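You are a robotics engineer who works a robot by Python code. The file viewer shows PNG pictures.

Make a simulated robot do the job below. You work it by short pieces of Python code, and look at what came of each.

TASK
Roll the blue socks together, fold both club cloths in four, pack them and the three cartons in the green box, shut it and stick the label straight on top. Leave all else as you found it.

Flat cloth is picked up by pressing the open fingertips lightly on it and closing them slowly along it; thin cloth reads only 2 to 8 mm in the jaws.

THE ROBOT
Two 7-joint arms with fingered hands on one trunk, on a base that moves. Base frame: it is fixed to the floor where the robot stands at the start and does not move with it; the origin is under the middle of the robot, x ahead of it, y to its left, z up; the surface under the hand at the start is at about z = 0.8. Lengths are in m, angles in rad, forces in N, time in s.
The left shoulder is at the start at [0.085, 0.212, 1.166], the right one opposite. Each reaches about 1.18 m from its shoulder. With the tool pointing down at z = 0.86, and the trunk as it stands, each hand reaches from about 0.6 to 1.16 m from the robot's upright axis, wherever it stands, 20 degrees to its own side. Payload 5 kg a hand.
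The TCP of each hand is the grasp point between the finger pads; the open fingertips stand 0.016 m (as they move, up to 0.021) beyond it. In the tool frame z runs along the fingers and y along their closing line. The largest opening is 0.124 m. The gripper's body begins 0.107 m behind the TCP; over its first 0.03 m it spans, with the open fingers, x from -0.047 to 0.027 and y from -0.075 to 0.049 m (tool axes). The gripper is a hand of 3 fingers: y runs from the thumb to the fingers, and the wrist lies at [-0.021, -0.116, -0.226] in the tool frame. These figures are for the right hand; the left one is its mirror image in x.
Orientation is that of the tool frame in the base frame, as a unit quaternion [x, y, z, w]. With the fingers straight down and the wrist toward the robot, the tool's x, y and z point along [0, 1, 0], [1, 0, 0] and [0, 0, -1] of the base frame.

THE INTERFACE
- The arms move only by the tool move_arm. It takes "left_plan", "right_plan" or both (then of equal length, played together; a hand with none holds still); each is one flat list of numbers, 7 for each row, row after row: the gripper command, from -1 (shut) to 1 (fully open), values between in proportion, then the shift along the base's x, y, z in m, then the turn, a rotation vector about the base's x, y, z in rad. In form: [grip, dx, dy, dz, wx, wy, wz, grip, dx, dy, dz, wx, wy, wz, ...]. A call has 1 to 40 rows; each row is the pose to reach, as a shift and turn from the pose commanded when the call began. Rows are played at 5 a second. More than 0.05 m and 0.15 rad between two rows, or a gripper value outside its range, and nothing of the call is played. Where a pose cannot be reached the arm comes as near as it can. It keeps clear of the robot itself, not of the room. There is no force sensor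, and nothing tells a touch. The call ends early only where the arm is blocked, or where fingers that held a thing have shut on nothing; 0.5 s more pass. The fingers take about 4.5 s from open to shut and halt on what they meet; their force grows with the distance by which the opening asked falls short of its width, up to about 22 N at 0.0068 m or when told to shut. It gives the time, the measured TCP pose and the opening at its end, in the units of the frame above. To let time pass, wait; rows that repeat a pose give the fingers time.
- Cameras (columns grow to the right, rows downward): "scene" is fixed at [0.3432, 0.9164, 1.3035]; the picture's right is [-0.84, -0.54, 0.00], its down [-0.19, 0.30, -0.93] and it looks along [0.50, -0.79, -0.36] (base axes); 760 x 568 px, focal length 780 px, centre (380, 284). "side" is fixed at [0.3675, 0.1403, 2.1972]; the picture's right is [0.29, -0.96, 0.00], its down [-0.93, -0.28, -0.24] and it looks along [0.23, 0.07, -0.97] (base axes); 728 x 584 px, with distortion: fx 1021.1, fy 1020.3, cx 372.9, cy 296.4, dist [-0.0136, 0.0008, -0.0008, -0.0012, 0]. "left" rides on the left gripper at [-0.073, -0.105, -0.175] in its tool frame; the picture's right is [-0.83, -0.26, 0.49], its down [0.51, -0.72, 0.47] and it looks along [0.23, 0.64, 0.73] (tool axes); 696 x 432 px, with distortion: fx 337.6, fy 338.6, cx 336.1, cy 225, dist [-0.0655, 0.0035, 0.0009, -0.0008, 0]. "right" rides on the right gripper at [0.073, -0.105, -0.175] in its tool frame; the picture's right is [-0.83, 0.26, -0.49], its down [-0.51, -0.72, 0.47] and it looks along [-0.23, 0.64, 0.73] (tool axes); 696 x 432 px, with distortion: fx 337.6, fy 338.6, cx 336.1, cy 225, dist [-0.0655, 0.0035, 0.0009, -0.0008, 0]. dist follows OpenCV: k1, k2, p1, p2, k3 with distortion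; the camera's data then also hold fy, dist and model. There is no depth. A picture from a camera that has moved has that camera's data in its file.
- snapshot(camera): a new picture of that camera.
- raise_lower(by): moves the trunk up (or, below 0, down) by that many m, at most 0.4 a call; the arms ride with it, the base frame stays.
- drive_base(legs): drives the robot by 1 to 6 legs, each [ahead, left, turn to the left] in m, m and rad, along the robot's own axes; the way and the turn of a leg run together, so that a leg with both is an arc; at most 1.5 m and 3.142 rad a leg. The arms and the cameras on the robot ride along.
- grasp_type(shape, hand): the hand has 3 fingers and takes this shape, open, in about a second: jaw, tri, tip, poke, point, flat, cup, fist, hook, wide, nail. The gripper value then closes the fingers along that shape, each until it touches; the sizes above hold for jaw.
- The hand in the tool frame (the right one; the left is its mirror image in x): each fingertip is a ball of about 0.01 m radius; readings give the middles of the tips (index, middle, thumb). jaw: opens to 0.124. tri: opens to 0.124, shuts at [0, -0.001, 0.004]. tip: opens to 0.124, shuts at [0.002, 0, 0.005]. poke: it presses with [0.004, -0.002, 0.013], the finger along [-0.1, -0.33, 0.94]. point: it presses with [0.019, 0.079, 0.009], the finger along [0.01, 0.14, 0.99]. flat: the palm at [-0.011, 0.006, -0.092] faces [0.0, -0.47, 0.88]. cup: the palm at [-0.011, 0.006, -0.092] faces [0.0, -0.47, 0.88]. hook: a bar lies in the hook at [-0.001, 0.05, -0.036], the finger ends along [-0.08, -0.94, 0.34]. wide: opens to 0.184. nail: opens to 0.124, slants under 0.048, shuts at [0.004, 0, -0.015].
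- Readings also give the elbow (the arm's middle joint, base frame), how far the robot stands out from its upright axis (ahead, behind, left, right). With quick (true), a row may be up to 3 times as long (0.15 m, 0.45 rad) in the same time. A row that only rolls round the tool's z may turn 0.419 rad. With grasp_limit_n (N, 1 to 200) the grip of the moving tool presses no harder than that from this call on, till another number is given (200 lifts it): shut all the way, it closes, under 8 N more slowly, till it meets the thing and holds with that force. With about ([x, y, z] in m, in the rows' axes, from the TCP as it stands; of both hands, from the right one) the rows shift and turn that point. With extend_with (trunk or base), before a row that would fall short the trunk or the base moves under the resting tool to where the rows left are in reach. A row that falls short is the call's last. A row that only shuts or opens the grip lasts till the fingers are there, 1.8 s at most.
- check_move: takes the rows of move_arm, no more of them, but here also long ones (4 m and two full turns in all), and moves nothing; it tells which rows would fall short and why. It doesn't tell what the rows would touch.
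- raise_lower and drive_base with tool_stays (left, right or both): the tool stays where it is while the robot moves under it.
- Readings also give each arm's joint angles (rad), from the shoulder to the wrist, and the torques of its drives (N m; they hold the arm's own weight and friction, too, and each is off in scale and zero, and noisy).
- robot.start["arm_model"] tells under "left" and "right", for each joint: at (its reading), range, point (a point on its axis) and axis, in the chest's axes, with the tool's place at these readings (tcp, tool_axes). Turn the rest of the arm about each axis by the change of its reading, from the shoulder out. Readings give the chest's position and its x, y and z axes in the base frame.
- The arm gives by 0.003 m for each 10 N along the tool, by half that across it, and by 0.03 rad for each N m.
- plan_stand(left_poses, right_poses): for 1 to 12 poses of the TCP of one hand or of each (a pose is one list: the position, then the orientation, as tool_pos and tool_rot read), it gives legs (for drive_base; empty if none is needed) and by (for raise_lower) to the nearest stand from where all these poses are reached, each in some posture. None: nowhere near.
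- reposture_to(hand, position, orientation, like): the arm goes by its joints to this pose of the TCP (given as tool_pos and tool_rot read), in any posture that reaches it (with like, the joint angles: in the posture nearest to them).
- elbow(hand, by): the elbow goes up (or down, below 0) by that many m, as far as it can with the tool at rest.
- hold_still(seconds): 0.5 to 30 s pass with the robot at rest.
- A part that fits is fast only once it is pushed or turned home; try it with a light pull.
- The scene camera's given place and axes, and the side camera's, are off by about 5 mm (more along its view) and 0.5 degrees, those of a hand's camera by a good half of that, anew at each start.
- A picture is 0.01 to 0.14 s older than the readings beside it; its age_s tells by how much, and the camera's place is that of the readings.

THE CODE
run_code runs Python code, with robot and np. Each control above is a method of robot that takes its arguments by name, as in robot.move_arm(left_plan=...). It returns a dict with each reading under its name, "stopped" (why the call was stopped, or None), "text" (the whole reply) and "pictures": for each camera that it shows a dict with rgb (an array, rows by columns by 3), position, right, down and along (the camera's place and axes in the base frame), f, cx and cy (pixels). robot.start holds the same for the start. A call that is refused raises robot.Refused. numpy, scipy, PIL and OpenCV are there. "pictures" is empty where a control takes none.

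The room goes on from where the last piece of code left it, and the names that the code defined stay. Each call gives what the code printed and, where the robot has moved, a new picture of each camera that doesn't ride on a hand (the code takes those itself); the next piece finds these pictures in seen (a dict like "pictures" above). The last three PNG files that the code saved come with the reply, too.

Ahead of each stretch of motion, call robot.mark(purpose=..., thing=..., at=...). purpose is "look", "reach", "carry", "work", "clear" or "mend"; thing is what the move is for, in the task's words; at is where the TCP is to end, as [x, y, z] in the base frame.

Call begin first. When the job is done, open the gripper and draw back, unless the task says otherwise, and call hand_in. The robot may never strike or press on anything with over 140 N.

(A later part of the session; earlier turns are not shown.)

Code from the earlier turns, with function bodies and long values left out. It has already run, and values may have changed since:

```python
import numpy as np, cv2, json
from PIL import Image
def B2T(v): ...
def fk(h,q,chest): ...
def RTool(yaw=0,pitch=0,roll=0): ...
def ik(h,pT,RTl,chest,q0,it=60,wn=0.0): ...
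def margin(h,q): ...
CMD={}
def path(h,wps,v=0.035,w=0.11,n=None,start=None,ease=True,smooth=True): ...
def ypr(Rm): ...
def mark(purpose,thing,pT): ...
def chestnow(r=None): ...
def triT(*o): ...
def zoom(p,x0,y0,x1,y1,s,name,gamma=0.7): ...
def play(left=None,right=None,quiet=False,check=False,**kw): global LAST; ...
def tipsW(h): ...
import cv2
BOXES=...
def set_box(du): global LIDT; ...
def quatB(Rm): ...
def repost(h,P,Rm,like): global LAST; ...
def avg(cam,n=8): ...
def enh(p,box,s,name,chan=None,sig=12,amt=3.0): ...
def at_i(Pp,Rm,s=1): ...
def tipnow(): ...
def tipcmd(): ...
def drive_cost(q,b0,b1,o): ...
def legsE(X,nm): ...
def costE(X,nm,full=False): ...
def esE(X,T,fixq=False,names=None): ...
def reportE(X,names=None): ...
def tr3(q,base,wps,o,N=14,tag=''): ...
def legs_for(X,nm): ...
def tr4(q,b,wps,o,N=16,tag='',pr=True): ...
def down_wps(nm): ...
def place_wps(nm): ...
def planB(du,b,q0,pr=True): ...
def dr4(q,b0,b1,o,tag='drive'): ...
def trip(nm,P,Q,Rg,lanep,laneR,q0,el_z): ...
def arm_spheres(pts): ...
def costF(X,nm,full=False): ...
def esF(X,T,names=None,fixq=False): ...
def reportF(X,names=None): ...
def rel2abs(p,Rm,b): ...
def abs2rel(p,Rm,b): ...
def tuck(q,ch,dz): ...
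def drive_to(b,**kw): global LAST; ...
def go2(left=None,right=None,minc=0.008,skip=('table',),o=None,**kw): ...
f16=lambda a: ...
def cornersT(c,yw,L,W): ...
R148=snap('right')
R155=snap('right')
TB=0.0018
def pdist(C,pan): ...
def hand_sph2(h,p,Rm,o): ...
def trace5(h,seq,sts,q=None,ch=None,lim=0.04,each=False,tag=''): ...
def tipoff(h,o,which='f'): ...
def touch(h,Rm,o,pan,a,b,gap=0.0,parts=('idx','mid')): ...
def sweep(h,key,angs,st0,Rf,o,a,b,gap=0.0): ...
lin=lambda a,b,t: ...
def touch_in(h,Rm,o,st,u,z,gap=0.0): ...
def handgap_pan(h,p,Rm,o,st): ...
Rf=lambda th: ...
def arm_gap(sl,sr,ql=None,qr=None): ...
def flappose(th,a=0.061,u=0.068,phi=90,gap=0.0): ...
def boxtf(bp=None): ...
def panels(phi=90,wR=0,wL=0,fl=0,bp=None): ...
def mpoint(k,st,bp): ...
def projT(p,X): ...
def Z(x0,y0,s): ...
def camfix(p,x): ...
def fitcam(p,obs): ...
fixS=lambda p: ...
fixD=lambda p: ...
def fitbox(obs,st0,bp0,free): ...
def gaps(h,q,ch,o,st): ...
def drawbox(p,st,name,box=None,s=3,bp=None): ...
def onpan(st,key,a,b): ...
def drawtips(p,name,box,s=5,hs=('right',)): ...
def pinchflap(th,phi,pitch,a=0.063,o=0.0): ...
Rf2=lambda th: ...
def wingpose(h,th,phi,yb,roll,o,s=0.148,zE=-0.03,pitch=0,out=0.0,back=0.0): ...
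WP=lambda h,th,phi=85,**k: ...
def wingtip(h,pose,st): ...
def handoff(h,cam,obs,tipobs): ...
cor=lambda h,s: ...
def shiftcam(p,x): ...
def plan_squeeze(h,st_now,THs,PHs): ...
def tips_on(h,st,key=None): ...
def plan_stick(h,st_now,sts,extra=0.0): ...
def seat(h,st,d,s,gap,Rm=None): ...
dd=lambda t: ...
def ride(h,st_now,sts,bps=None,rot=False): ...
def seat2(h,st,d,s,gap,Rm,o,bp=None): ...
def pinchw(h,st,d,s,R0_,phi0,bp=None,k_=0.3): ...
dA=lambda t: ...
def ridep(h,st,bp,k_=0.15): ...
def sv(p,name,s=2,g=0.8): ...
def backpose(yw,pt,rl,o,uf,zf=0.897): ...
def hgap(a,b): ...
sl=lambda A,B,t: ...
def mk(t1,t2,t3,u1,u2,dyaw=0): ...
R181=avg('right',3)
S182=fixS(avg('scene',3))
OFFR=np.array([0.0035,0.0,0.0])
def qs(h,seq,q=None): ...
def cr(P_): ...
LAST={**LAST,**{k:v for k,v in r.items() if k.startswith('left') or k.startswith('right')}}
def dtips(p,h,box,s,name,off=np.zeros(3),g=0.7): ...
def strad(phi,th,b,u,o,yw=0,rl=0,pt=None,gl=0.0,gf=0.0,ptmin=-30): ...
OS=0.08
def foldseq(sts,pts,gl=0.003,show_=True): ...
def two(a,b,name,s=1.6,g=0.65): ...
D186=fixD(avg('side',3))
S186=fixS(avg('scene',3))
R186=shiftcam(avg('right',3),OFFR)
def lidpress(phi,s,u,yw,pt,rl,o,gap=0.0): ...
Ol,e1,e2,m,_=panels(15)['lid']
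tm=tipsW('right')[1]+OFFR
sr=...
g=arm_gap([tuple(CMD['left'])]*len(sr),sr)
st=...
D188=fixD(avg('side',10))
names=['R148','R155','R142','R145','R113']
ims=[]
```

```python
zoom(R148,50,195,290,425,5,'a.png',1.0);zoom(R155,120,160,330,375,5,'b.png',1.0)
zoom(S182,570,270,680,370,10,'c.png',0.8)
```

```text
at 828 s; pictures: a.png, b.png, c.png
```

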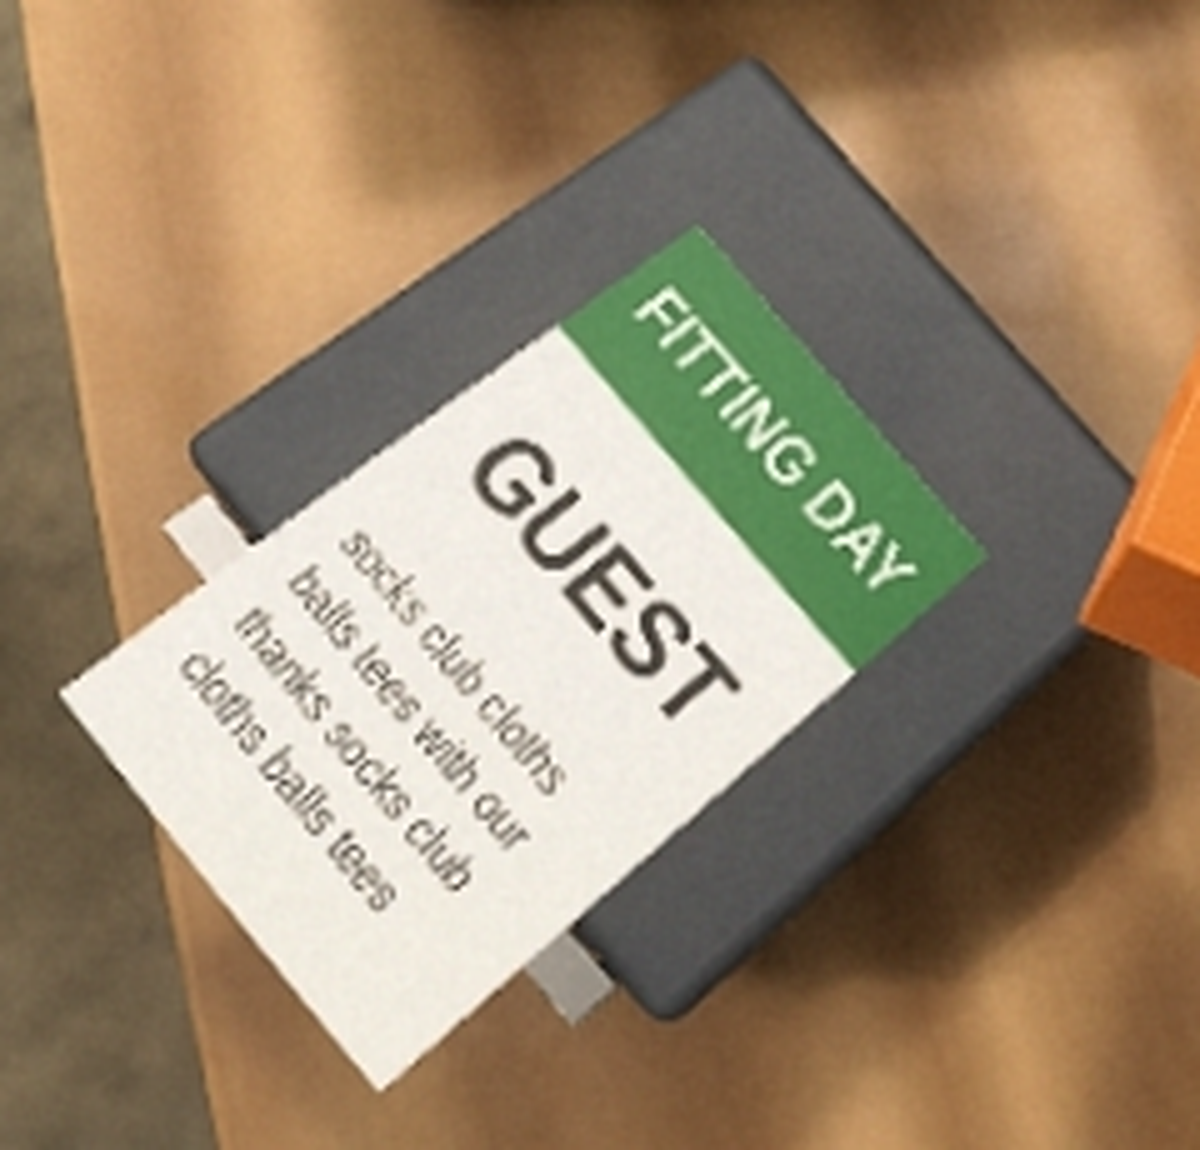

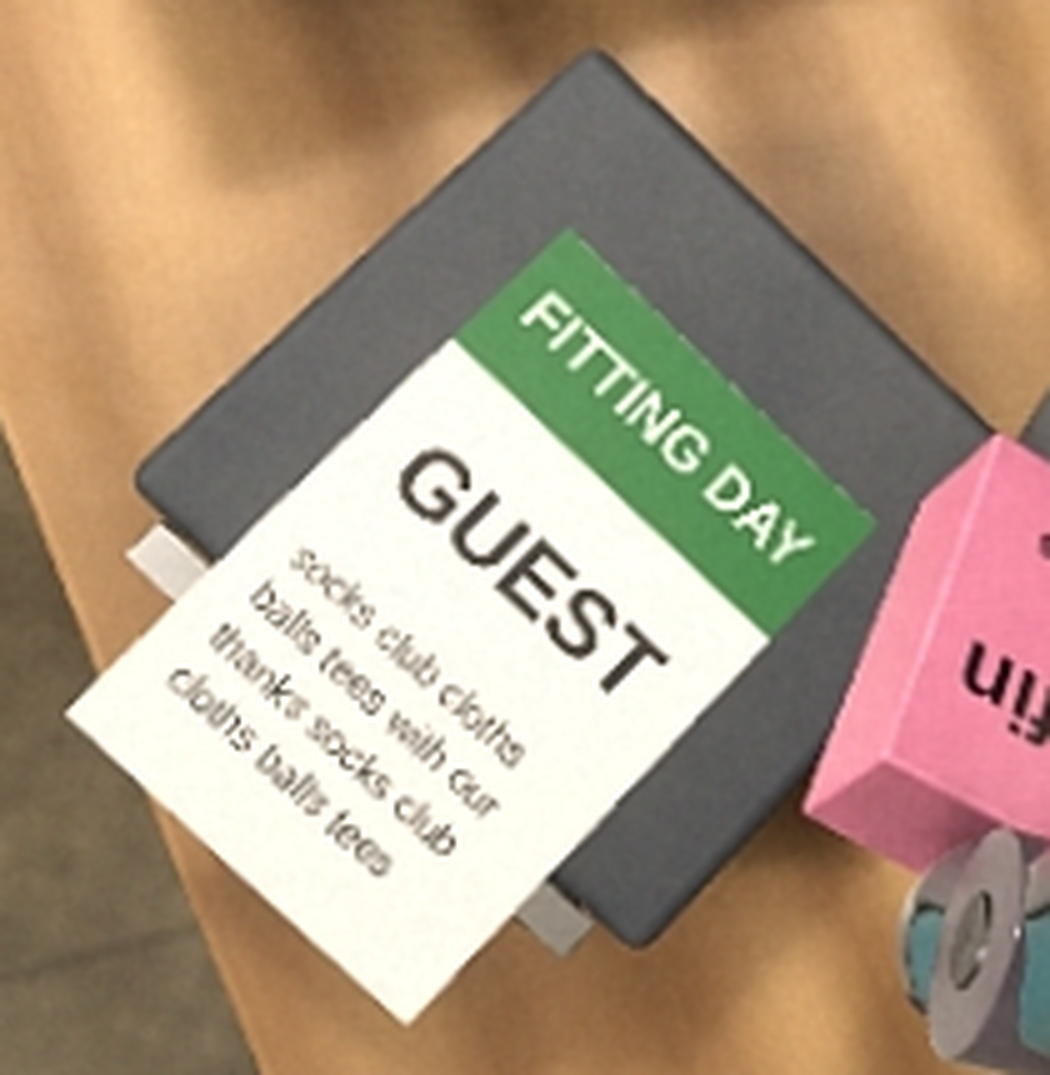

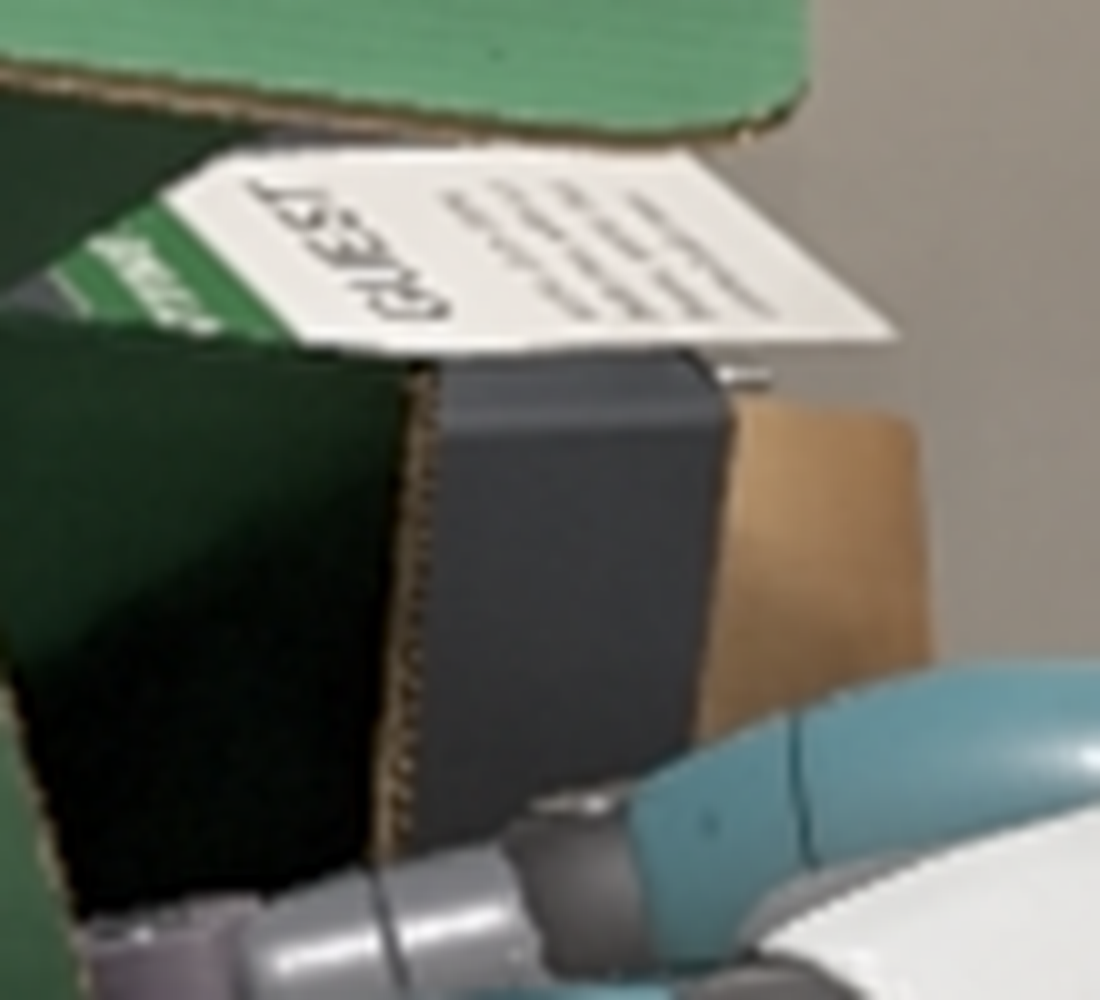

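```python
zD=Z(560,320,7);zA=Z(50,195,5);zB=Z(120,160,5);zS=Z(570,270,10)
obs={'farL':[(D188,zD(350,412)),(R148,zA(697,225)),(R155,zB(570,228))],
'farR':[(D188,zD(716,252)),(R148,zA(988,553)),(R155,zB(876,520))],
'hdrL':[(D188,zD(418,546)),(R148,zA(558,326)),(R155,zB(453,340))],
'hdrR':[(D188,zD(786,387)),(R148,zA(858,673)),(R155,zB(770,638))],
'nearL':[(D188,zD(626,982)),(R148,zA(58,692)),(R155,zB(64,713)),(S182,zS(903,338))],
'nearR':[(D188,zD(997,815)),(R148,zA(382,1092)),(R155,zB(408,1025)),(S182,zS(683,150))],
'plateL':[(D188,zD(508,886)),(R148,zA(163,526)),(R155,zB(127,554)),(S182,zS(772,377))],
'plateR':[(D188,zD(990,668)),(R148,zA(574,1025)),(R155,zB(562,956))],
'dFL':[(D188,zD(440,862)),(R148,zA(188,452)),(R155,zB(132,480)),(S182,zS(738,420))],
'dFR':[(D188,zD(1005,608)),(R148,zA(668,1028)),(R155,zB(640,953))],
'dBL':[(D188,zD(190,328)),(R148,zA(752,52)),(R155,zB(596,44))]}
LP={}
for k,o in obs.items():
    r_=triT(*o);X=r_[0] if isinstance(r_,tuple) else r_;LP[k]=X
    print(k,np.round(X,4),[np.round(projT(p,X)-np.array(uv),1).tolist() for p,uv in o])
a=(LP['farL']+LP['farR'])/2;b=(LP['nearL']+LP['nearR'])/2;print(np.linalg.norm(a-b),np.linalg.norm(LP['nearL']-LP['nearR']),np.degrees(np.arctan2((a-b)[1],(a-b)[0])),a,b)
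```

```text
farL [ 0.5992 -0.2761  0.8811] [[0.3, 0.9], [0.8, -0.4], [0.4, -0.4]]
farR [ 0.6296 -0.3454  0.8829] [[0.1, 0.9], [0.4, -0.8], [1.0, 0.1]]
hdrL [ 0.574  -0.2876  0.8823] [[0.4, 0.9], [0.5, -0.5], [0.6, -0.5]]
hdrR [ 0.6044 -0.357   0.8834] [[0.1, 0.7], [0.2, -0.9], [0.8, 0.2]]
nearL [ 0.4948 -0.3221  0.8819] [[0.3, 0.2], [-0.1, -0.4], [0.3, -0.1], [-0.1, 0.0]]
nearR [ 0.5253 -0.3916  0.882 ] [[-0.0, 0.6], [-0.3, -0.3], [0.2, 0.3], [-0.6, -0.1]]
plateL [ 0.5125 -0.3017  0.8814] [[0.5, 0.0], [0.3, -0.9], [0.3, -0.0], [0.3, 0.2]]
plateR [ 0.5524 -0.3918  0.884 ] [[0.3, 0.4], [0.0, -1.2], [0.7, 0.4]]
dFL [ 0.5168 -0.2902  0.8787] [[0.7, 0.2], [0.2, -1.2], [0.6, 0.0], [0.4, 0.2]]
dFR [ 0.5639 -0.3974  0.8791] [[0.7, 0.7], [0.0, -1.2], [0.7, -0.4]]
dBL [ 0.6153 -0.2466  0.881 ] [[0.1, 0.5], [0.3, -0.3], [0.4, -0.1]]
0.11406891042079503 0.07596392298034953 23.834748726584387 [ 0.6144 -0.3107  0.882 ] [ 0.51   -0.3568  0.8819]
at 828 s; pictures: none, as the robot has not moved
```

```python
zoom(D188,285,45,485,145,7,'a.png',1.0)
Lx=avg('left',12);Rx=avg('right',12)
zoom(Lx,220,55,380,185,8,'b.png',1.0);zoom(Rx,340,30,470,135,9,'c.png',1.0)
```

```text
at 837 s; pictures: a.png, b.png, c.png
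```

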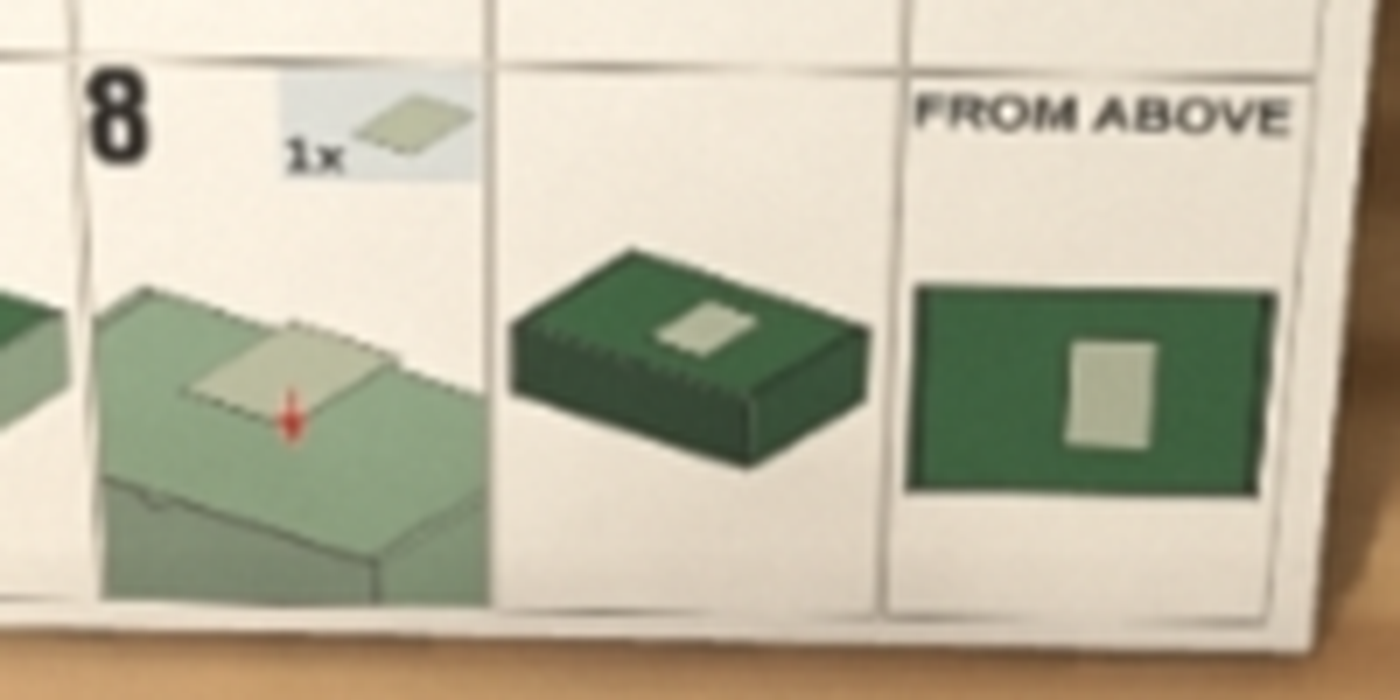

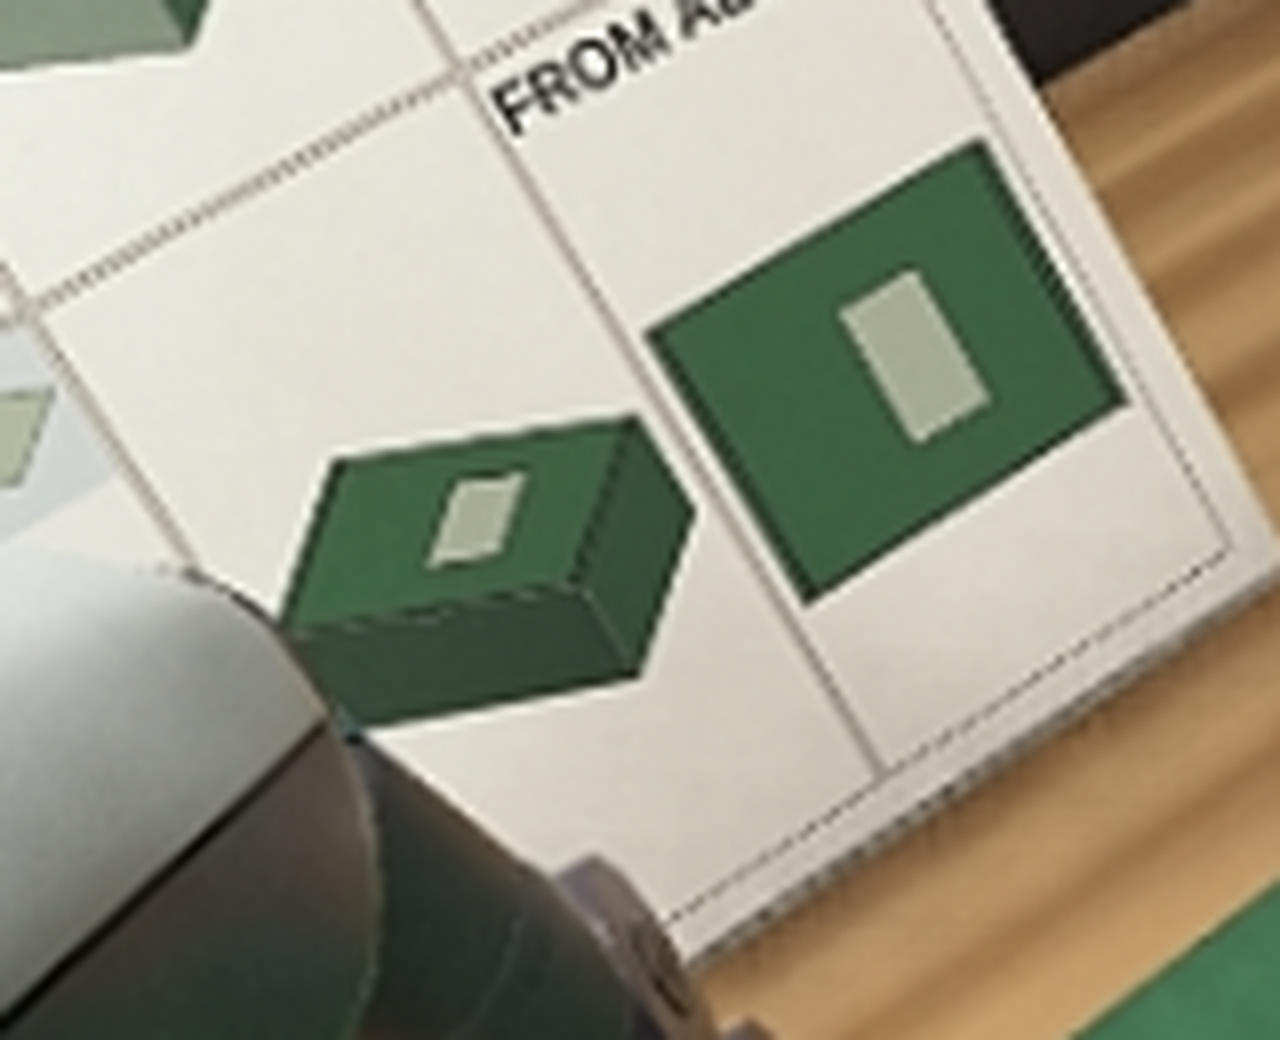

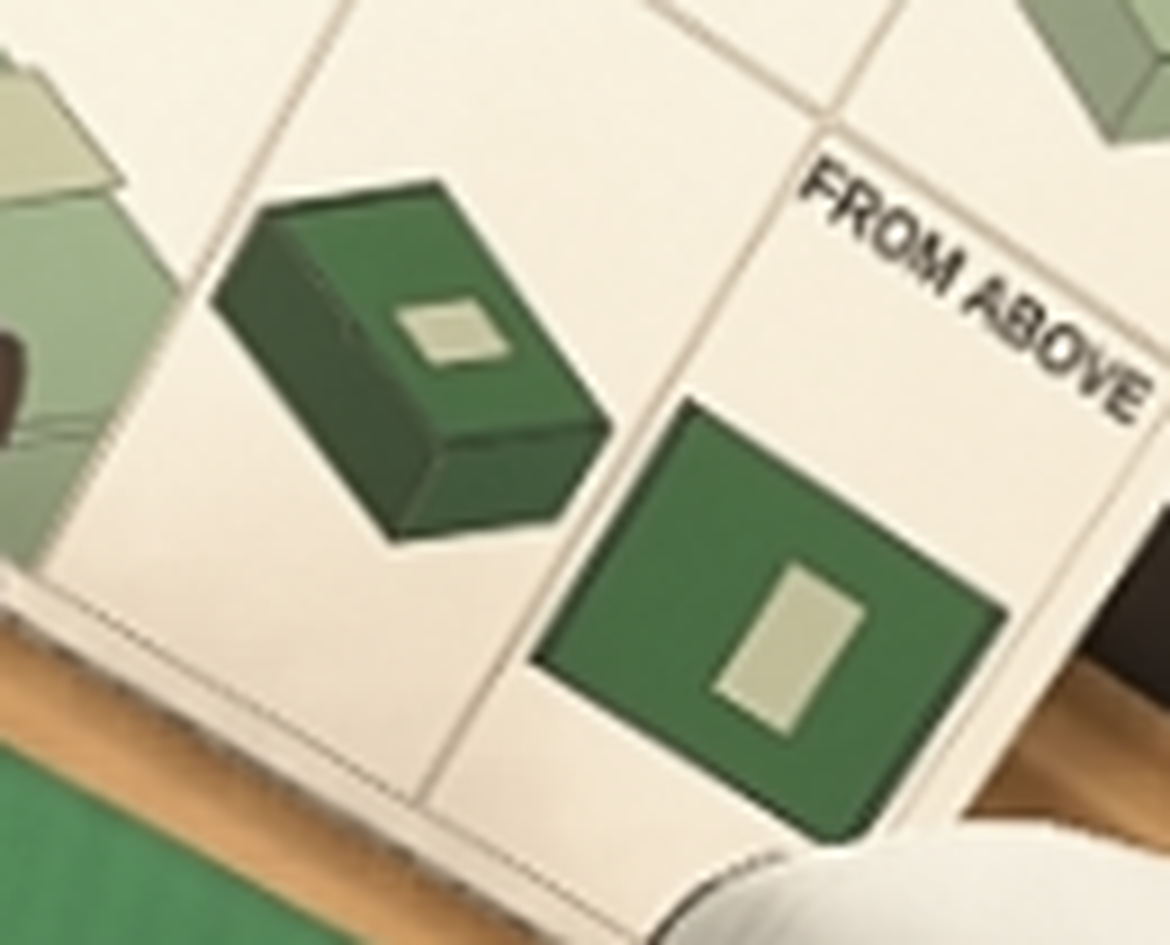

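```python
dst=np.float32([[0.1135,0.16],[0.1135,-0.16],[-0.1135,-0.16],[-0.1135,0.16]])
for bx,lb in [([(913,285),(1280,291),(1258,497),(905,491)],[(1071,340),(1158,341),(1150,450),(1064,447)]),
              ([(643,333),(983,136),(1130,404),(805,607)],[(837,313),(915,267),(992,400),(916,446)]),
              ([(688,395),(1011,613),(850,857),(527,660)],[(793,560),(868,608),(788,739),(711,690)])]:
    H=cv2.getPerspectiveTransform(np.float32(bx),dst);q=cv2.perspectiveTransform(np.float32([lb]),H)[0];print(np.round(q,4).tolist(),np.round(q.mean(0),4))
print(np.round(fk('right',np.array(LAST['right_joint angles']),chestnow())[2],3))
```

```text
[[0.057500001043081284, 0.01899999938905239], [0.05790000036358833, -0.0575999990105629], [-0.062300000339746475, -0.05869999900460243], [-0.060499999672174454, 0.018699999898672104]] [-0.0019 -0.0196]
[[0.05649999901652336, 0.01810000091791153], [0.05649999901652336, -0.05660000070929527], [-0.05620000138878822, -0.05820000171661377], [-0.05590000003576279, 0.01590000092983246]] [ 0.0002 -0.0202]
[[0.05609999969601631, 0.01940000057220459], [0.05689999833703041, -0.05480000004172325], [-0.060100000351667404, -0.05790000036358833], [-0.05950000137090683, 0.01940000057220459]] [-0.0017 -0.0185]
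[[-0.144 -0.105  1.376]
 [-0.129 -0.188  1.376]
 [-0.034 -0.236  1.28 ]
 [ 0.211 -0.322  1.064]
 [ 0.312 -0.218  1.081]
 [ 0.471  0.022  1.166]
 [ 0.503  0.021  1.121]]
at 837 s; pictures: none, as the robot has not moved
```

```python
LH=23.8;eL=np.array([np.cos(np.radians(LH)),np.sin(np.radians(LH)),0]);eLu=np.array([-eL[1],eL[0],0]);LN=np.array([0.510,-0.3568,0.882])
STC=(0,88,88,88)
def dispgap(C,Rr):
    D=C-LN;L=np.c_[D@eL,D@eLu,C[:,2]];out=[]
    for lo,hi in (([0.033,-0.059,0.80],[0.141,0.059,0.882]),([0.0247,-0.049,0.880],[0.034,0.049,0.882])):
        out.append(np.linalg.norm(L-np.clip(L,lo,hi),axis=1)-Rr)
    return np.minimum(*out)
BOXES.pop('disp',None)
def gaps2(h,q,ch,o):
    g=gaps(h,q,ch,o,STC);p,Rm,pts,_=fk(h,q,ch);C,Rr,lab=hand_sph2(h,p,Rm,o);A=arm_spheres(pts)
    C=np.r_[C,[c for c,_ in A]];Rr=np.r_[Rr,[r_ for _,r_ in A]];lab=lab+['arm']*len(A)
    d=dispgap(C,Rr);i=d.argmin();g['disp']=(d[i],lab[i])
    lo=np.array([0.48,-0.56,0.76]);hi=np.array([1.2,1,0.808]);d=np.linalg.norm(C-np.clip(C,lo,hi),axis=1)-Rr;i=d.argmin();g['table']=(d[i],lab[i])
    for k in ('wL','wR','flap'): g.pop(k)
    return g
def tr6(h,seq,q=None,lim=0.04,each=False,ch=None):
    q=np.array(LAST[h+'_joint angles'] if q is None else q,float);ch=ch or chestnow();worst={};em=0;mm=9;q6=-9;dq=0
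    for p,Rm,o in seq:
        qp=q;q,e,pts=ik(h,np.array(p,float),Rm,ch,q);em=max(em,e);mm=min(mm,margin(h,q));q6=max(q6,q[5]);dq=max(dq,np.abs(q-qp).max())
        g=gaps2(h,q,ch,max(o,0))
        if each: print('    ',np.round(p,3),ypr(Rm),np.round(q,2),np.round(pts[3],2),{k:(round(float(v),3),l) for k,(v,l) in g.items() if v<lim})
        for k,v in g.items():
            if k not in worst or v[0]<worst[k][0]: worst[k]=v
    print(' ',h,np.round(q,2),'elb',np.round(pts[3],2),'err',round(em,4),'marg',round(mm,2),'q6',round(q6,2),'dq',round(dq,2),{k:(round(float(v),3),l) for k,(v,l) in worst.items() if v<lim})
    return q
pp=LN+0.012*eL
for yw in (0,12,24):
  for pt in (60,75,88):
    Rp=RTool(yw,pt,0);print(yw,pt)
    w=[(CMD['right'][0]+[-0.01,-0.01,0.03],None,0.04),([0.54,-0.12,0.99],RTool(5,25,5),None),([0.49,-0.28,0.93],RTool(yw,min(pt,55),0),None),(pp-0.05*eL,Rp,None),(pp,Rp,0.04)]
    s=path('right',w,v=0.035,w=0.11);tr6('right',s[3:],lim=0.05)
```

```text
0 60
  right [-0.09  0.9  -0.31  1.73 -1.48 -0.7   2.32] elb [-0.1  -0.55  1.07] err 0.0002 marg 0.39 q6 -0.7 dq 0.25 {'lid': (0.047, 'mid0'), 'wall': (-0.075, 'arm'), 'bF': (0.044, 'thb0'), 'table': (0.034, 'thb0'), 'disp': (0.014, 'idx0')}
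0 75
  right [-0.03  0.81 -0.37  1.56 -1.88 -0.92  2.62] elb [-0.09 -0.52  1.03] err 0.0002 marg 0.37 q6 -0.75 dq 0.28 {'lid': (0.048, 'mid0'), 'wall': (-0.075, 'arm'), 'bF': (0.044, 'thb0'), 'table': (0.025, 'thb1.3'), 'disp': (0.015, 'thb0')}
0 88
  right [ 0.06  0.73 -0.43  1.37 -2.08 -1.17  2.78] elb [-0.07 -0.49  1.01] err 0.0002 marg 0.22 q6 -0.74 dq 0.27 {'lid': (0.048, 'mid0'), 'wall': (-0.075, 'arm'), 'bF': (0.044, 'thb0'), 'table': (0.013, 'thb2'), 'disp': (0.009, 'thb0')}
12 60
  right [-0.14  0.86 -0.16  1.66 -2.   -0.48  2.81] elb [-0.11 -0.55  1.06] err 0.0002 marg 0.17 q6 -0.27 dq 0.44 {'lid': (0.047, 'mid0'), 'wall': (-0.075, 'arm'), 'bF': (0.044, 'thb0'), 'table': (0.034, 'thb0'), 'disp': (0.014, 'idx0')}
12 75
  right [-0.04  0.82 -0.3   1.49 -2.19 -0.84  2.98] elb [-0.09 -0.53  1.04] err 0.0003 marg 0.02 q6 -0.24 dq 0.58 {'lid': (0.048, 'mid0'), 'wall': (-0.075, 'arm'), 'bF': (0.044, 'thb0'), 'table': (0.025, 'thb1.3'), 'disp': (0.016, 'thb0')}
12 88
  right [ 0.17  0.87 -0.65  1.3  -2.08 -1.25  2.98] elb [-0.03 -0.53  1.05] err 0.0003 marg 0.02 q6 -0.25 dq 0.65 {'lid': (0.048, 'mid0'), 'wall': (-0.075, 'arm'), 'bF': (0.044, 'thb0'), 'table': (0.013, 'thb2'), 'disp': (0.009, 'thb0')}
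24 60
  right [-0.02  0.36  0.41  1.56 -0.95  0.63  1.38] elb [-0.13 -0.37  0.93] err 0.0002 marg 0.41 q6 0.67 dq 0.38 {'lid': (0.048, 'mid0'), 'wall': (-0.075, 'arm'), 'bF': (0.045, 'thb0'), 'table': (0.034, 'thb0'), 'disp': (0.014, 'idx0')}
24 75
  right [ 0.1   0.2   0.56  1.39 -0.81  0.94  1.12] elb [-0.09 -0.3   0.91] err 0.0002 marg 0.41 q6 0.97 dq 0.39 {'lid': (0.048, 'mid0'), 'wall': (-0.075, 'arm'), 'bF': (0.045, 'thb0'), 'table': (0.025, 'thb1.7'), 'disp': (0.016, 'thb0')}
24 88
  right [ 0.2   0.15  0.63  1.2  -0.67  1.19  0.96] elb [-0.05 -0.27  0.91] err 0.0002 marg 0.42 q6 1.21 dq 0.36 {'lid': (0.047, 'mid0'), 'wall': (-0.075, 'arm'), 'bF': (0.044, 'thb0'), 'table': (0.012, 'thb2'), 'disp': (0.009, 'thb0')}
at 837 s; pictures: none, as the robot has not moved
```

```python
ch=chestnow();pp=LN+0.014*eL
for yw in (10,16,22):
    Rp=RTool(yw,84,0)
    for seed in ([0.2,0.15,0.63,1.2,-0.67,1.19,0.96],[0.2,0.3,0.3,1.2,-0.6,1.1,0.9]):
        q,e,pts=ik('right',pp,Rp,ch,np.array(seed));g=gaps2('right',q,ch,0.04)
        print(yw,np.round(q,2),round(e,4),'elb',np.round(pts[3],2),'wr',np.round(pts[5],3),{k:(round(float(v),3),l) for k,(v,l) in g.items() if v<0.1})
print({k:LAST[k] for k in LAST if 'chest' in k or 'base' in k or 'trunk' in k})
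```

```text
10 [ 0.16  0.01  0.68  1.38 -0.72  0.96  0.85] 0.0003 elb [-0.08 -0.21  0.9 ] wr [ 0.294 -0.413  0.791] {'wall': (0.078, 'arm'), 'table': (0.017, 'thb2'), 'disp': (0.009, 'thb0')}
10 [ 0.09  0.11  0.54  1.38 -0.5   0.88  0.72] 0.0 elb [-0.1  -0.25  0.9 ] wr [ 0.294 -0.413  0.79 ] {'wall': (0.078, 'arm'), 'table': (0.016, 'thb2'), 'disp': (0.009, 'thb0')}
16 [ 0.16  0.08  0.65  1.33 -0.72  1.02  0.92] 0.0 elb [-0.08 -0.24  0.9 ] wr [ 0.302 -0.437  0.79 ] {'wall': (0.054, 'arm'), 'table': (0.016, 'thb2'), 'disp': (0.009, 'thb0')}
16 [ 0.1   0.17  0.5   1.33 -0.5   0.95  0.8 ] 0.0 elb [-0.1  -0.28  0.91] wr [ 0.302 -0.437  0.79 ] {'wall': (0.054, 'arm'), 'table': (0.016, 'thb2'), 'disp': (0.009, 'thb0')}
22 [ 0.17  0.14  0.62  1.28 -0.71  1.09  0.98] 0.0 elb [-0.07 -0.27  0.91] wr [ 0.312 -0.459  0.79 ] {'wall': (0.032, 'arm'), 'table': (0.016, 'thb2'), 'disp': (0.009, 'thb0')}
22 [ 0.11  0.24  0.47  1.28 -0.5   1.02  0.87] 0.0003 elb [-0.09 -0.31  0.91] wr [ 0.312 -0.459  0.791] {'wall': (0.032, 'arm'), 'table': (0.016, 'thb2'), 'disp': (0.009, 'thb0')}
{'trunk travel left (down, up)': [-0.559, 0.004], 'chest position': [-0.1843, -0.0362, 1.3784], 'chest axes': [[0.8847, 0.4463, -0.1343], [-0.4504, 0.8928, -0.0001], [0.1199, 0.0606, 0.9909]]}
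at 837 s; pictures: none, as the robot has not moved
```

```python
Rp=RTool(17,84,0);pre=pp-0.055*eL+[0,0,0.003]
qg,e,pts=ik('right',pp,Rp,ch,np.array([0.1,0.17,0.5,1.33,-0.5,0.95,0.8]))
qpre=tr6('right',path('right',[(pre,Rp,0.04)],start=[pp,Rp,0.04],n=4),q=qg,lim=0.1)
def jl(h,qa,qb,o,n=12,lim=0.08):
    for t in np.linspace(0,1,n+1):
        q=qa*(1-t)+qb*t;p,Rm,pts,_=fk(h,q,ch);g=gaps2(h,q,ch,o)
        print('   ',round(t,2),np.round(p,3),ypr(Rm),'elb',np.round(pts[3],2),{k:(round(float(v),3),l) for k,(v,l) in g.items() if v<lim})
for up in ([-0.02,-0.01,0.05],):
    s=path('right',[(CMD['right'][0]+[0,0,0.015],None,0.04),(CMD['right'][0]+up,RTool(-3,12,2),0.04)],v=0.025)
    qa=tr6('right',s);print(len(s));jl('right',qa,qpre,0.04)
```

```text
right [-0.    0.18  0.54  1.41 -0.48  0.97  0.84] elb [-0.14 -0.3   0.91] err 0.0002 marg 0.58 q6 0.97 dq 0.03 {'wall': (0.028, 'arm'), 'table': (0.019, 'thb1.7'), 'disp': (0.021, 'thb0')}
  right [ 0.82  0.55 -0.85  1.89  0.13 -1.49  1.1 ] elb [ 0.19 -0.36  1.06] err 0.0002 marg 0.48 q6 -1.49 dq 0.08 {'lid': (0.014, 'mid0'), 'bF': (0.018, 'thb0')}
4
    0.0 [0.563 0.035 0.987] [-3. 12.  2.] elb [ 0.19 -0.36  1.06] {'lid': (0.05, 'thb0'), 'bF': (0.047, 'thb0'), 'bL': (0.079, 'thb0')}
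    0.08 [0.601 0.045 1.001] [-0.1 18.1  9.7] elb [ 0.18 -0.35  1.04] {'lid': (0.056, 'thb0'), 'bF': (0.058, 'thb0'), 'bL': (0.079, 'thb0')}
    0.17 [0.636 0.041 1.016] [ 3.  25.2 15.9] elb [ 0.16 -0.34  1.02] {'lid': (0.068, 'thb0')}
    0.25 [0.665 0.024 1.029] [ 6.2 33.1 20.4] elb [ 0.13 -0.34  1.  ] {'lid': (0.078, 'thb0')}
    0.33 [ 0.687 -0.005  1.037] [ 9.4 41.4 23.2] elb [ 0.11 -0.33  0.98] {}
    0.42 [ 0.699 -0.044  1.038] [12.2 49.6 24.2] elb [ 0.08 -0.33  0.97] {}
    0.5 [ 0.702 -0.091  1.033] [14.5 57.4 23.6] elb [ 0.06 -0.32  0.95] {'lid': (0.075, 'thb0')}
    0.58 [ 0.693 -0.141  1.021] [16.  64.3 21.7] elb [ 0.03 -0.32  0.94] {'lid': (0.059, 'thb1'), 'bF': (0.066, 'body'), 'bR': (0.065, 'body')}
    0.67 [ 0.672 -0.193  1.002] [16.9 70.3 18.7] elb [-0.01 -0.31  0.93] {'lid': (0.038, 'thb1'), 'bF': (0.048, 'thb3'), 'bR': (0.036, 'thb1'), 'disp': (0.053, 'arm')}
    0.75 [ 0.64  -0.244  0.978] [17.1 75.2 14.8] elb [-0.04 -0.31  0.92] {'lid': (0.051, 'thb0'), 'bF': (0.047, 'thb2'), 'bR': (0.039, 'thb0'), 'table': (0.071, 'arm'), 'disp': (0.042, 'body')}
    0.83 [ 0.595 -0.292  0.949] [17.1 79.  10.3] elb [-0.07 -0.31  0.91] {'table': (0.07, 'arm'), 'disp': (0.014, 'thb2')}
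    0.92 [ 0.539 -0.336  0.918] [17.  82.   5.3] elb [-0.11 -0.3   0.91] {'wall': (0.073, 'arm'), 'table': (0.053, 'thb2.3'), 'disp': (-0.01, 'thb0.3')}
    1.0 [ 0.472 -0.373  0.885] [17. 84. -0.] elb [-0.14 -0.3   0.91] {'wall': (0.028, 'arm'), 'table': (0.034, 'thb0.3'), 'disp': (0.056, 'idx0')}
at 837 s; pictures: none, as the robot has not moved
```

```python
tgt=np.array([0.462,-0.335,0.925]);Rt=RTool(15,80,0)
sA=path('right',[(pp+[-0.035,-0.003,0.006],Rp,0.04),(tgt,Rt,0.04)],start=[pp,Rp,0.04],n=8)
qt=tr6('right',sA,q=qg,lim=0.1);jl('right',qa,qt,0.04)
pl,Rl,_=CMD['left']
sLo=path('left',[(pl+[0.004,0.014,0.03],None,0.124),(pl+[-0.02,0.075,0.07],RTool(-22,12,-12),0.124),([0.56,0.27,0.965],RTool(-20,32,0),0.124)],v=0.035)
print(len(sLo));tr6('left',sLo,each=True,lim=0.04)
```

```text
right [-0.08  0.14  0.5   1.65 -0.54  0.75  0.88] elb [-0.18 -0.28  0.91] err 0.0003 marg 0.54 q6 0.96 dq 0.06 {'wall': (0.047, 'arm'), 'table': (0.019, 'thb1.7'), 'disp': (0.018, 'thb0')}
    0.0 [0.563 0.035 0.987] [-3. 12.  2.] elb [ 0.19 -0.36  1.06] {'lid': (0.05, 'thb0'), 'bF': (0.047, 'thb0'), 'bL': (0.079, 'thb0')}
    0.08 [0.591 0.05  1.002] [ 0.  17.8  9.7] elb [ 0.17 -0.35  1.04] {'lid': (0.057, 'thb0'), 'bF': (0.057, 'thb0'), 'bL': (0.076, 'thb0')}
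    0.17 [0.617 0.052 1.017] [ 3.1 24.6 16. ] elb [ 0.15 -0.34  1.02] {'lid': (0.069, 'thb0'), 'bF': (0.076, 'thb0')}
    0.25 [0.639 0.04  1.031] [ 6.2 32.1 20.8] elb [ 0.13 -0.33  1.  ] {}
    0.33 [0.656 0.016 1.042] [ 9.2 40.1 23.8] elb [ 0.1  -0.33  0.98] {}
    0.42 [ 0.665 -0.018  1.047] [11.8 48.2 25.1] elb [ 0.07 -0.32  0.96] {}
    0.5 [ 0.666 -0.06   1.046] [13.9 55.7 24.8] elb [ 0.04 -0.32  0.94] {}
    0.58 [ 0.657 -0.107  1.038] [15.2 62.5 23.1] elb [ 0.   -0.31  0.93] {'lid': (0.077, 'thb1')}
    0.67 [ 0.639 -0.156  1.024] [15.8 68.3 20.2] elb [-0.03 -0.3   0.92] {'lid': (0.06, 'thb1'), 'bF': (0.062, 'thb2'), 'bR': (0.062, 'thb2')}
    0.75 [ 0.61  -0.205  1.005] [15.8 72.9 16.2] elb [-0.07 -0.3   0.91] {'lid': (0.042, 'thb1'), 'bF': (0.038, 'thb1.7'), 'bR': (0.037, 'thb1')}
    0.83 [ 0.57  -0.253  0.981] [15.4 76.4 11.3] elb [-0.11 -0.29  0.91] {'lid': (0.059, 'thb0'), 'bF': (0.048, 'thb0.3'), 'bR': (0.047, 'thb0.3'), 'disp': (0.053, 'thb2')}
    0.92 [ 0.521 -0.296  0.954] [15.1 78.7  5.9] elb [-0.15 -0.29  0.91] {'disp': (0.027, 'thb0.7')}
    1.0 [ 0.462 -0.335  0.925] [15. 80.  0.] elb [-0.18 -0.28  0.91] {'wall': (0.073, 'arm'), 'table': (0.077, 'thb0.3'), 'disp': (0.053, 'thb0')}
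10
     [0.734 0.127 0.904] [-25.   6. -16.] [ 1.19  0.12 -0.92  0.68  1.29 -0.82 -0.29] [0.21 0.33 1.16] {'lid': (0.013, 'idx0.3'), 'bL': (0.016, 'thb0'), 'bB': (0.011, 'idx0')}
     [0.734 0.141 0.923] [-24.6   6.9 -15.4] [ 1.19  0.16 -0.93  0.76  1.27 -0.83 -0.24] [0.2  0.35 1.16] {'lid': (0.014, 'idx0'), 'bL': (0.017, 'idx0'), 'bB': (0.014, 'idx0')}
     [0.726 0.165 0.942] [-23.4   9.2 -13.8] [ 1.17  0.25 -0.94  0.91  1.22 -0.81 -0.14] [0.19 0.39 1.15] {'lid': (0.027, 'idx0'), 'bL': (0.024, 'idx0'), 'bB': (0.025, 'idx0')}
     [0.712 0.192 0.954] [-22.2  11.7 -12.2] [ 1.13  0.34 -0.94  1.05  1.16 -0.78 -0.05] [0.16 0.43 1.14] {}
     [0.695 0.211 0.958] [-22.   15.5  -9.9] [ 1.08  0.41 -0.94  1.18  1.09 -0.72  0.01] [0.13 0.46 1.13] {}
     [0.672 0.229 0.961] [-21.7  19.4  -7.5] [ 1.02  0.49 -0.93  1.32  1.   -0.66  0.08] [0.1  0.49 1.12] {}
     [0.644 0.245 0.963] [-21.4  23.2  -5.2] [ 0.95  0.57 -0.9   1.45  0.89 -0.61  0.15] [0.07 0.52 1.1 ] {}
     [0.614 0.257 0.964] [-20.9  26.6  -3.1] [ 0.87  0.63 -0.87  1.56  0.78 -0.56  0.22] [0.03 0.54 1.09] {}
     [0.585 0.265 0.965] [-20.5  29.6  -1.4] [ 0.78  0.67 -0.82  1.66  0.66 -0.53  0.28] [-0.01  0.55  1.08] {}
     [0.56  0.27  0.965] [-20.  32.   0.] [ 0.7   0.7  -0.77  1.74  0.57 -0.51  0.32] [-0.04  0.55  1.07] {}
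  left [ 0.7   0.7  -0.77  1.74  0.57 -0.51  0.32] elb [-0.04  0.55  1.07] err 0.0003 marg 0.52 q6 -0.51 dq 0.15 {'lid': (0.013, 'idx0.3'), 'bL': (0.016, 'thb0'), 'bB': (0.011, 'idx0')}
at 837 s; pictures: none, as the robot has not moved
```

```python
sLo=path('left',[(pl+[0.004,0.014,0.03],None,0.124),(pl+[-0.02,0.075,0.07],RTool(-22,11,-12),0.124),([0.57,0.27,0.95],RTool(-18,26,0),0.124)],v=0.035)
sr=path('right',[(CMD['right'][0]+[0,0,0.015],None,0.08),(CMD['right'][0]+[-0.02,-0.01,0.05],RTool(-3,12,2),0.04)],v=0.02)
mark('clear','green box',sr[-1][0])
r=play(left=sLo,right=sr)
D189=fixD(avg('side',3));S189=fixS(avg('scene',3));L189=avg('left',3);R189=shiftcam(avg('right',3),OFFR)
zoom(S189,360,240,660,550,4,'a.png',0.6);drawbox(D189,STC,'b.png',(280,210,590,440),4);two(L189,R189,'c.png')
```

```text
stopped: None clock 840.2
left [0.5703 0.2708 0.9505] ypr [-17.9  26.1  -0.1] err mm [0.3 0.8 0.5] open 0.1167 elbow [-0.014  0.547  1.071] 
   q [0.754, 0.672, -0.801, 1.7, 0.579, -0.621, 0.344] tq [34.24, 9.36, 8.55, 9.02, -0.1, 2.51, -0.04]
right [0.5623 0.0345 0.987 ] ypr [-2.9 11.8  1.9] err mm [-0.4 -0.2 -0.2] open 0.0396 elbow [ 0.193 -0.356  1.061] 
   q [0.817, 0.543, -0.836, 1.888, 0.133, -1.492, 1.089] tq [34.11, 4.58, 10.56, 13.88, -1.46, 0.38, -0.62]
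at 844 s; pictures: scene, side, a.png, b.png, c.png
```

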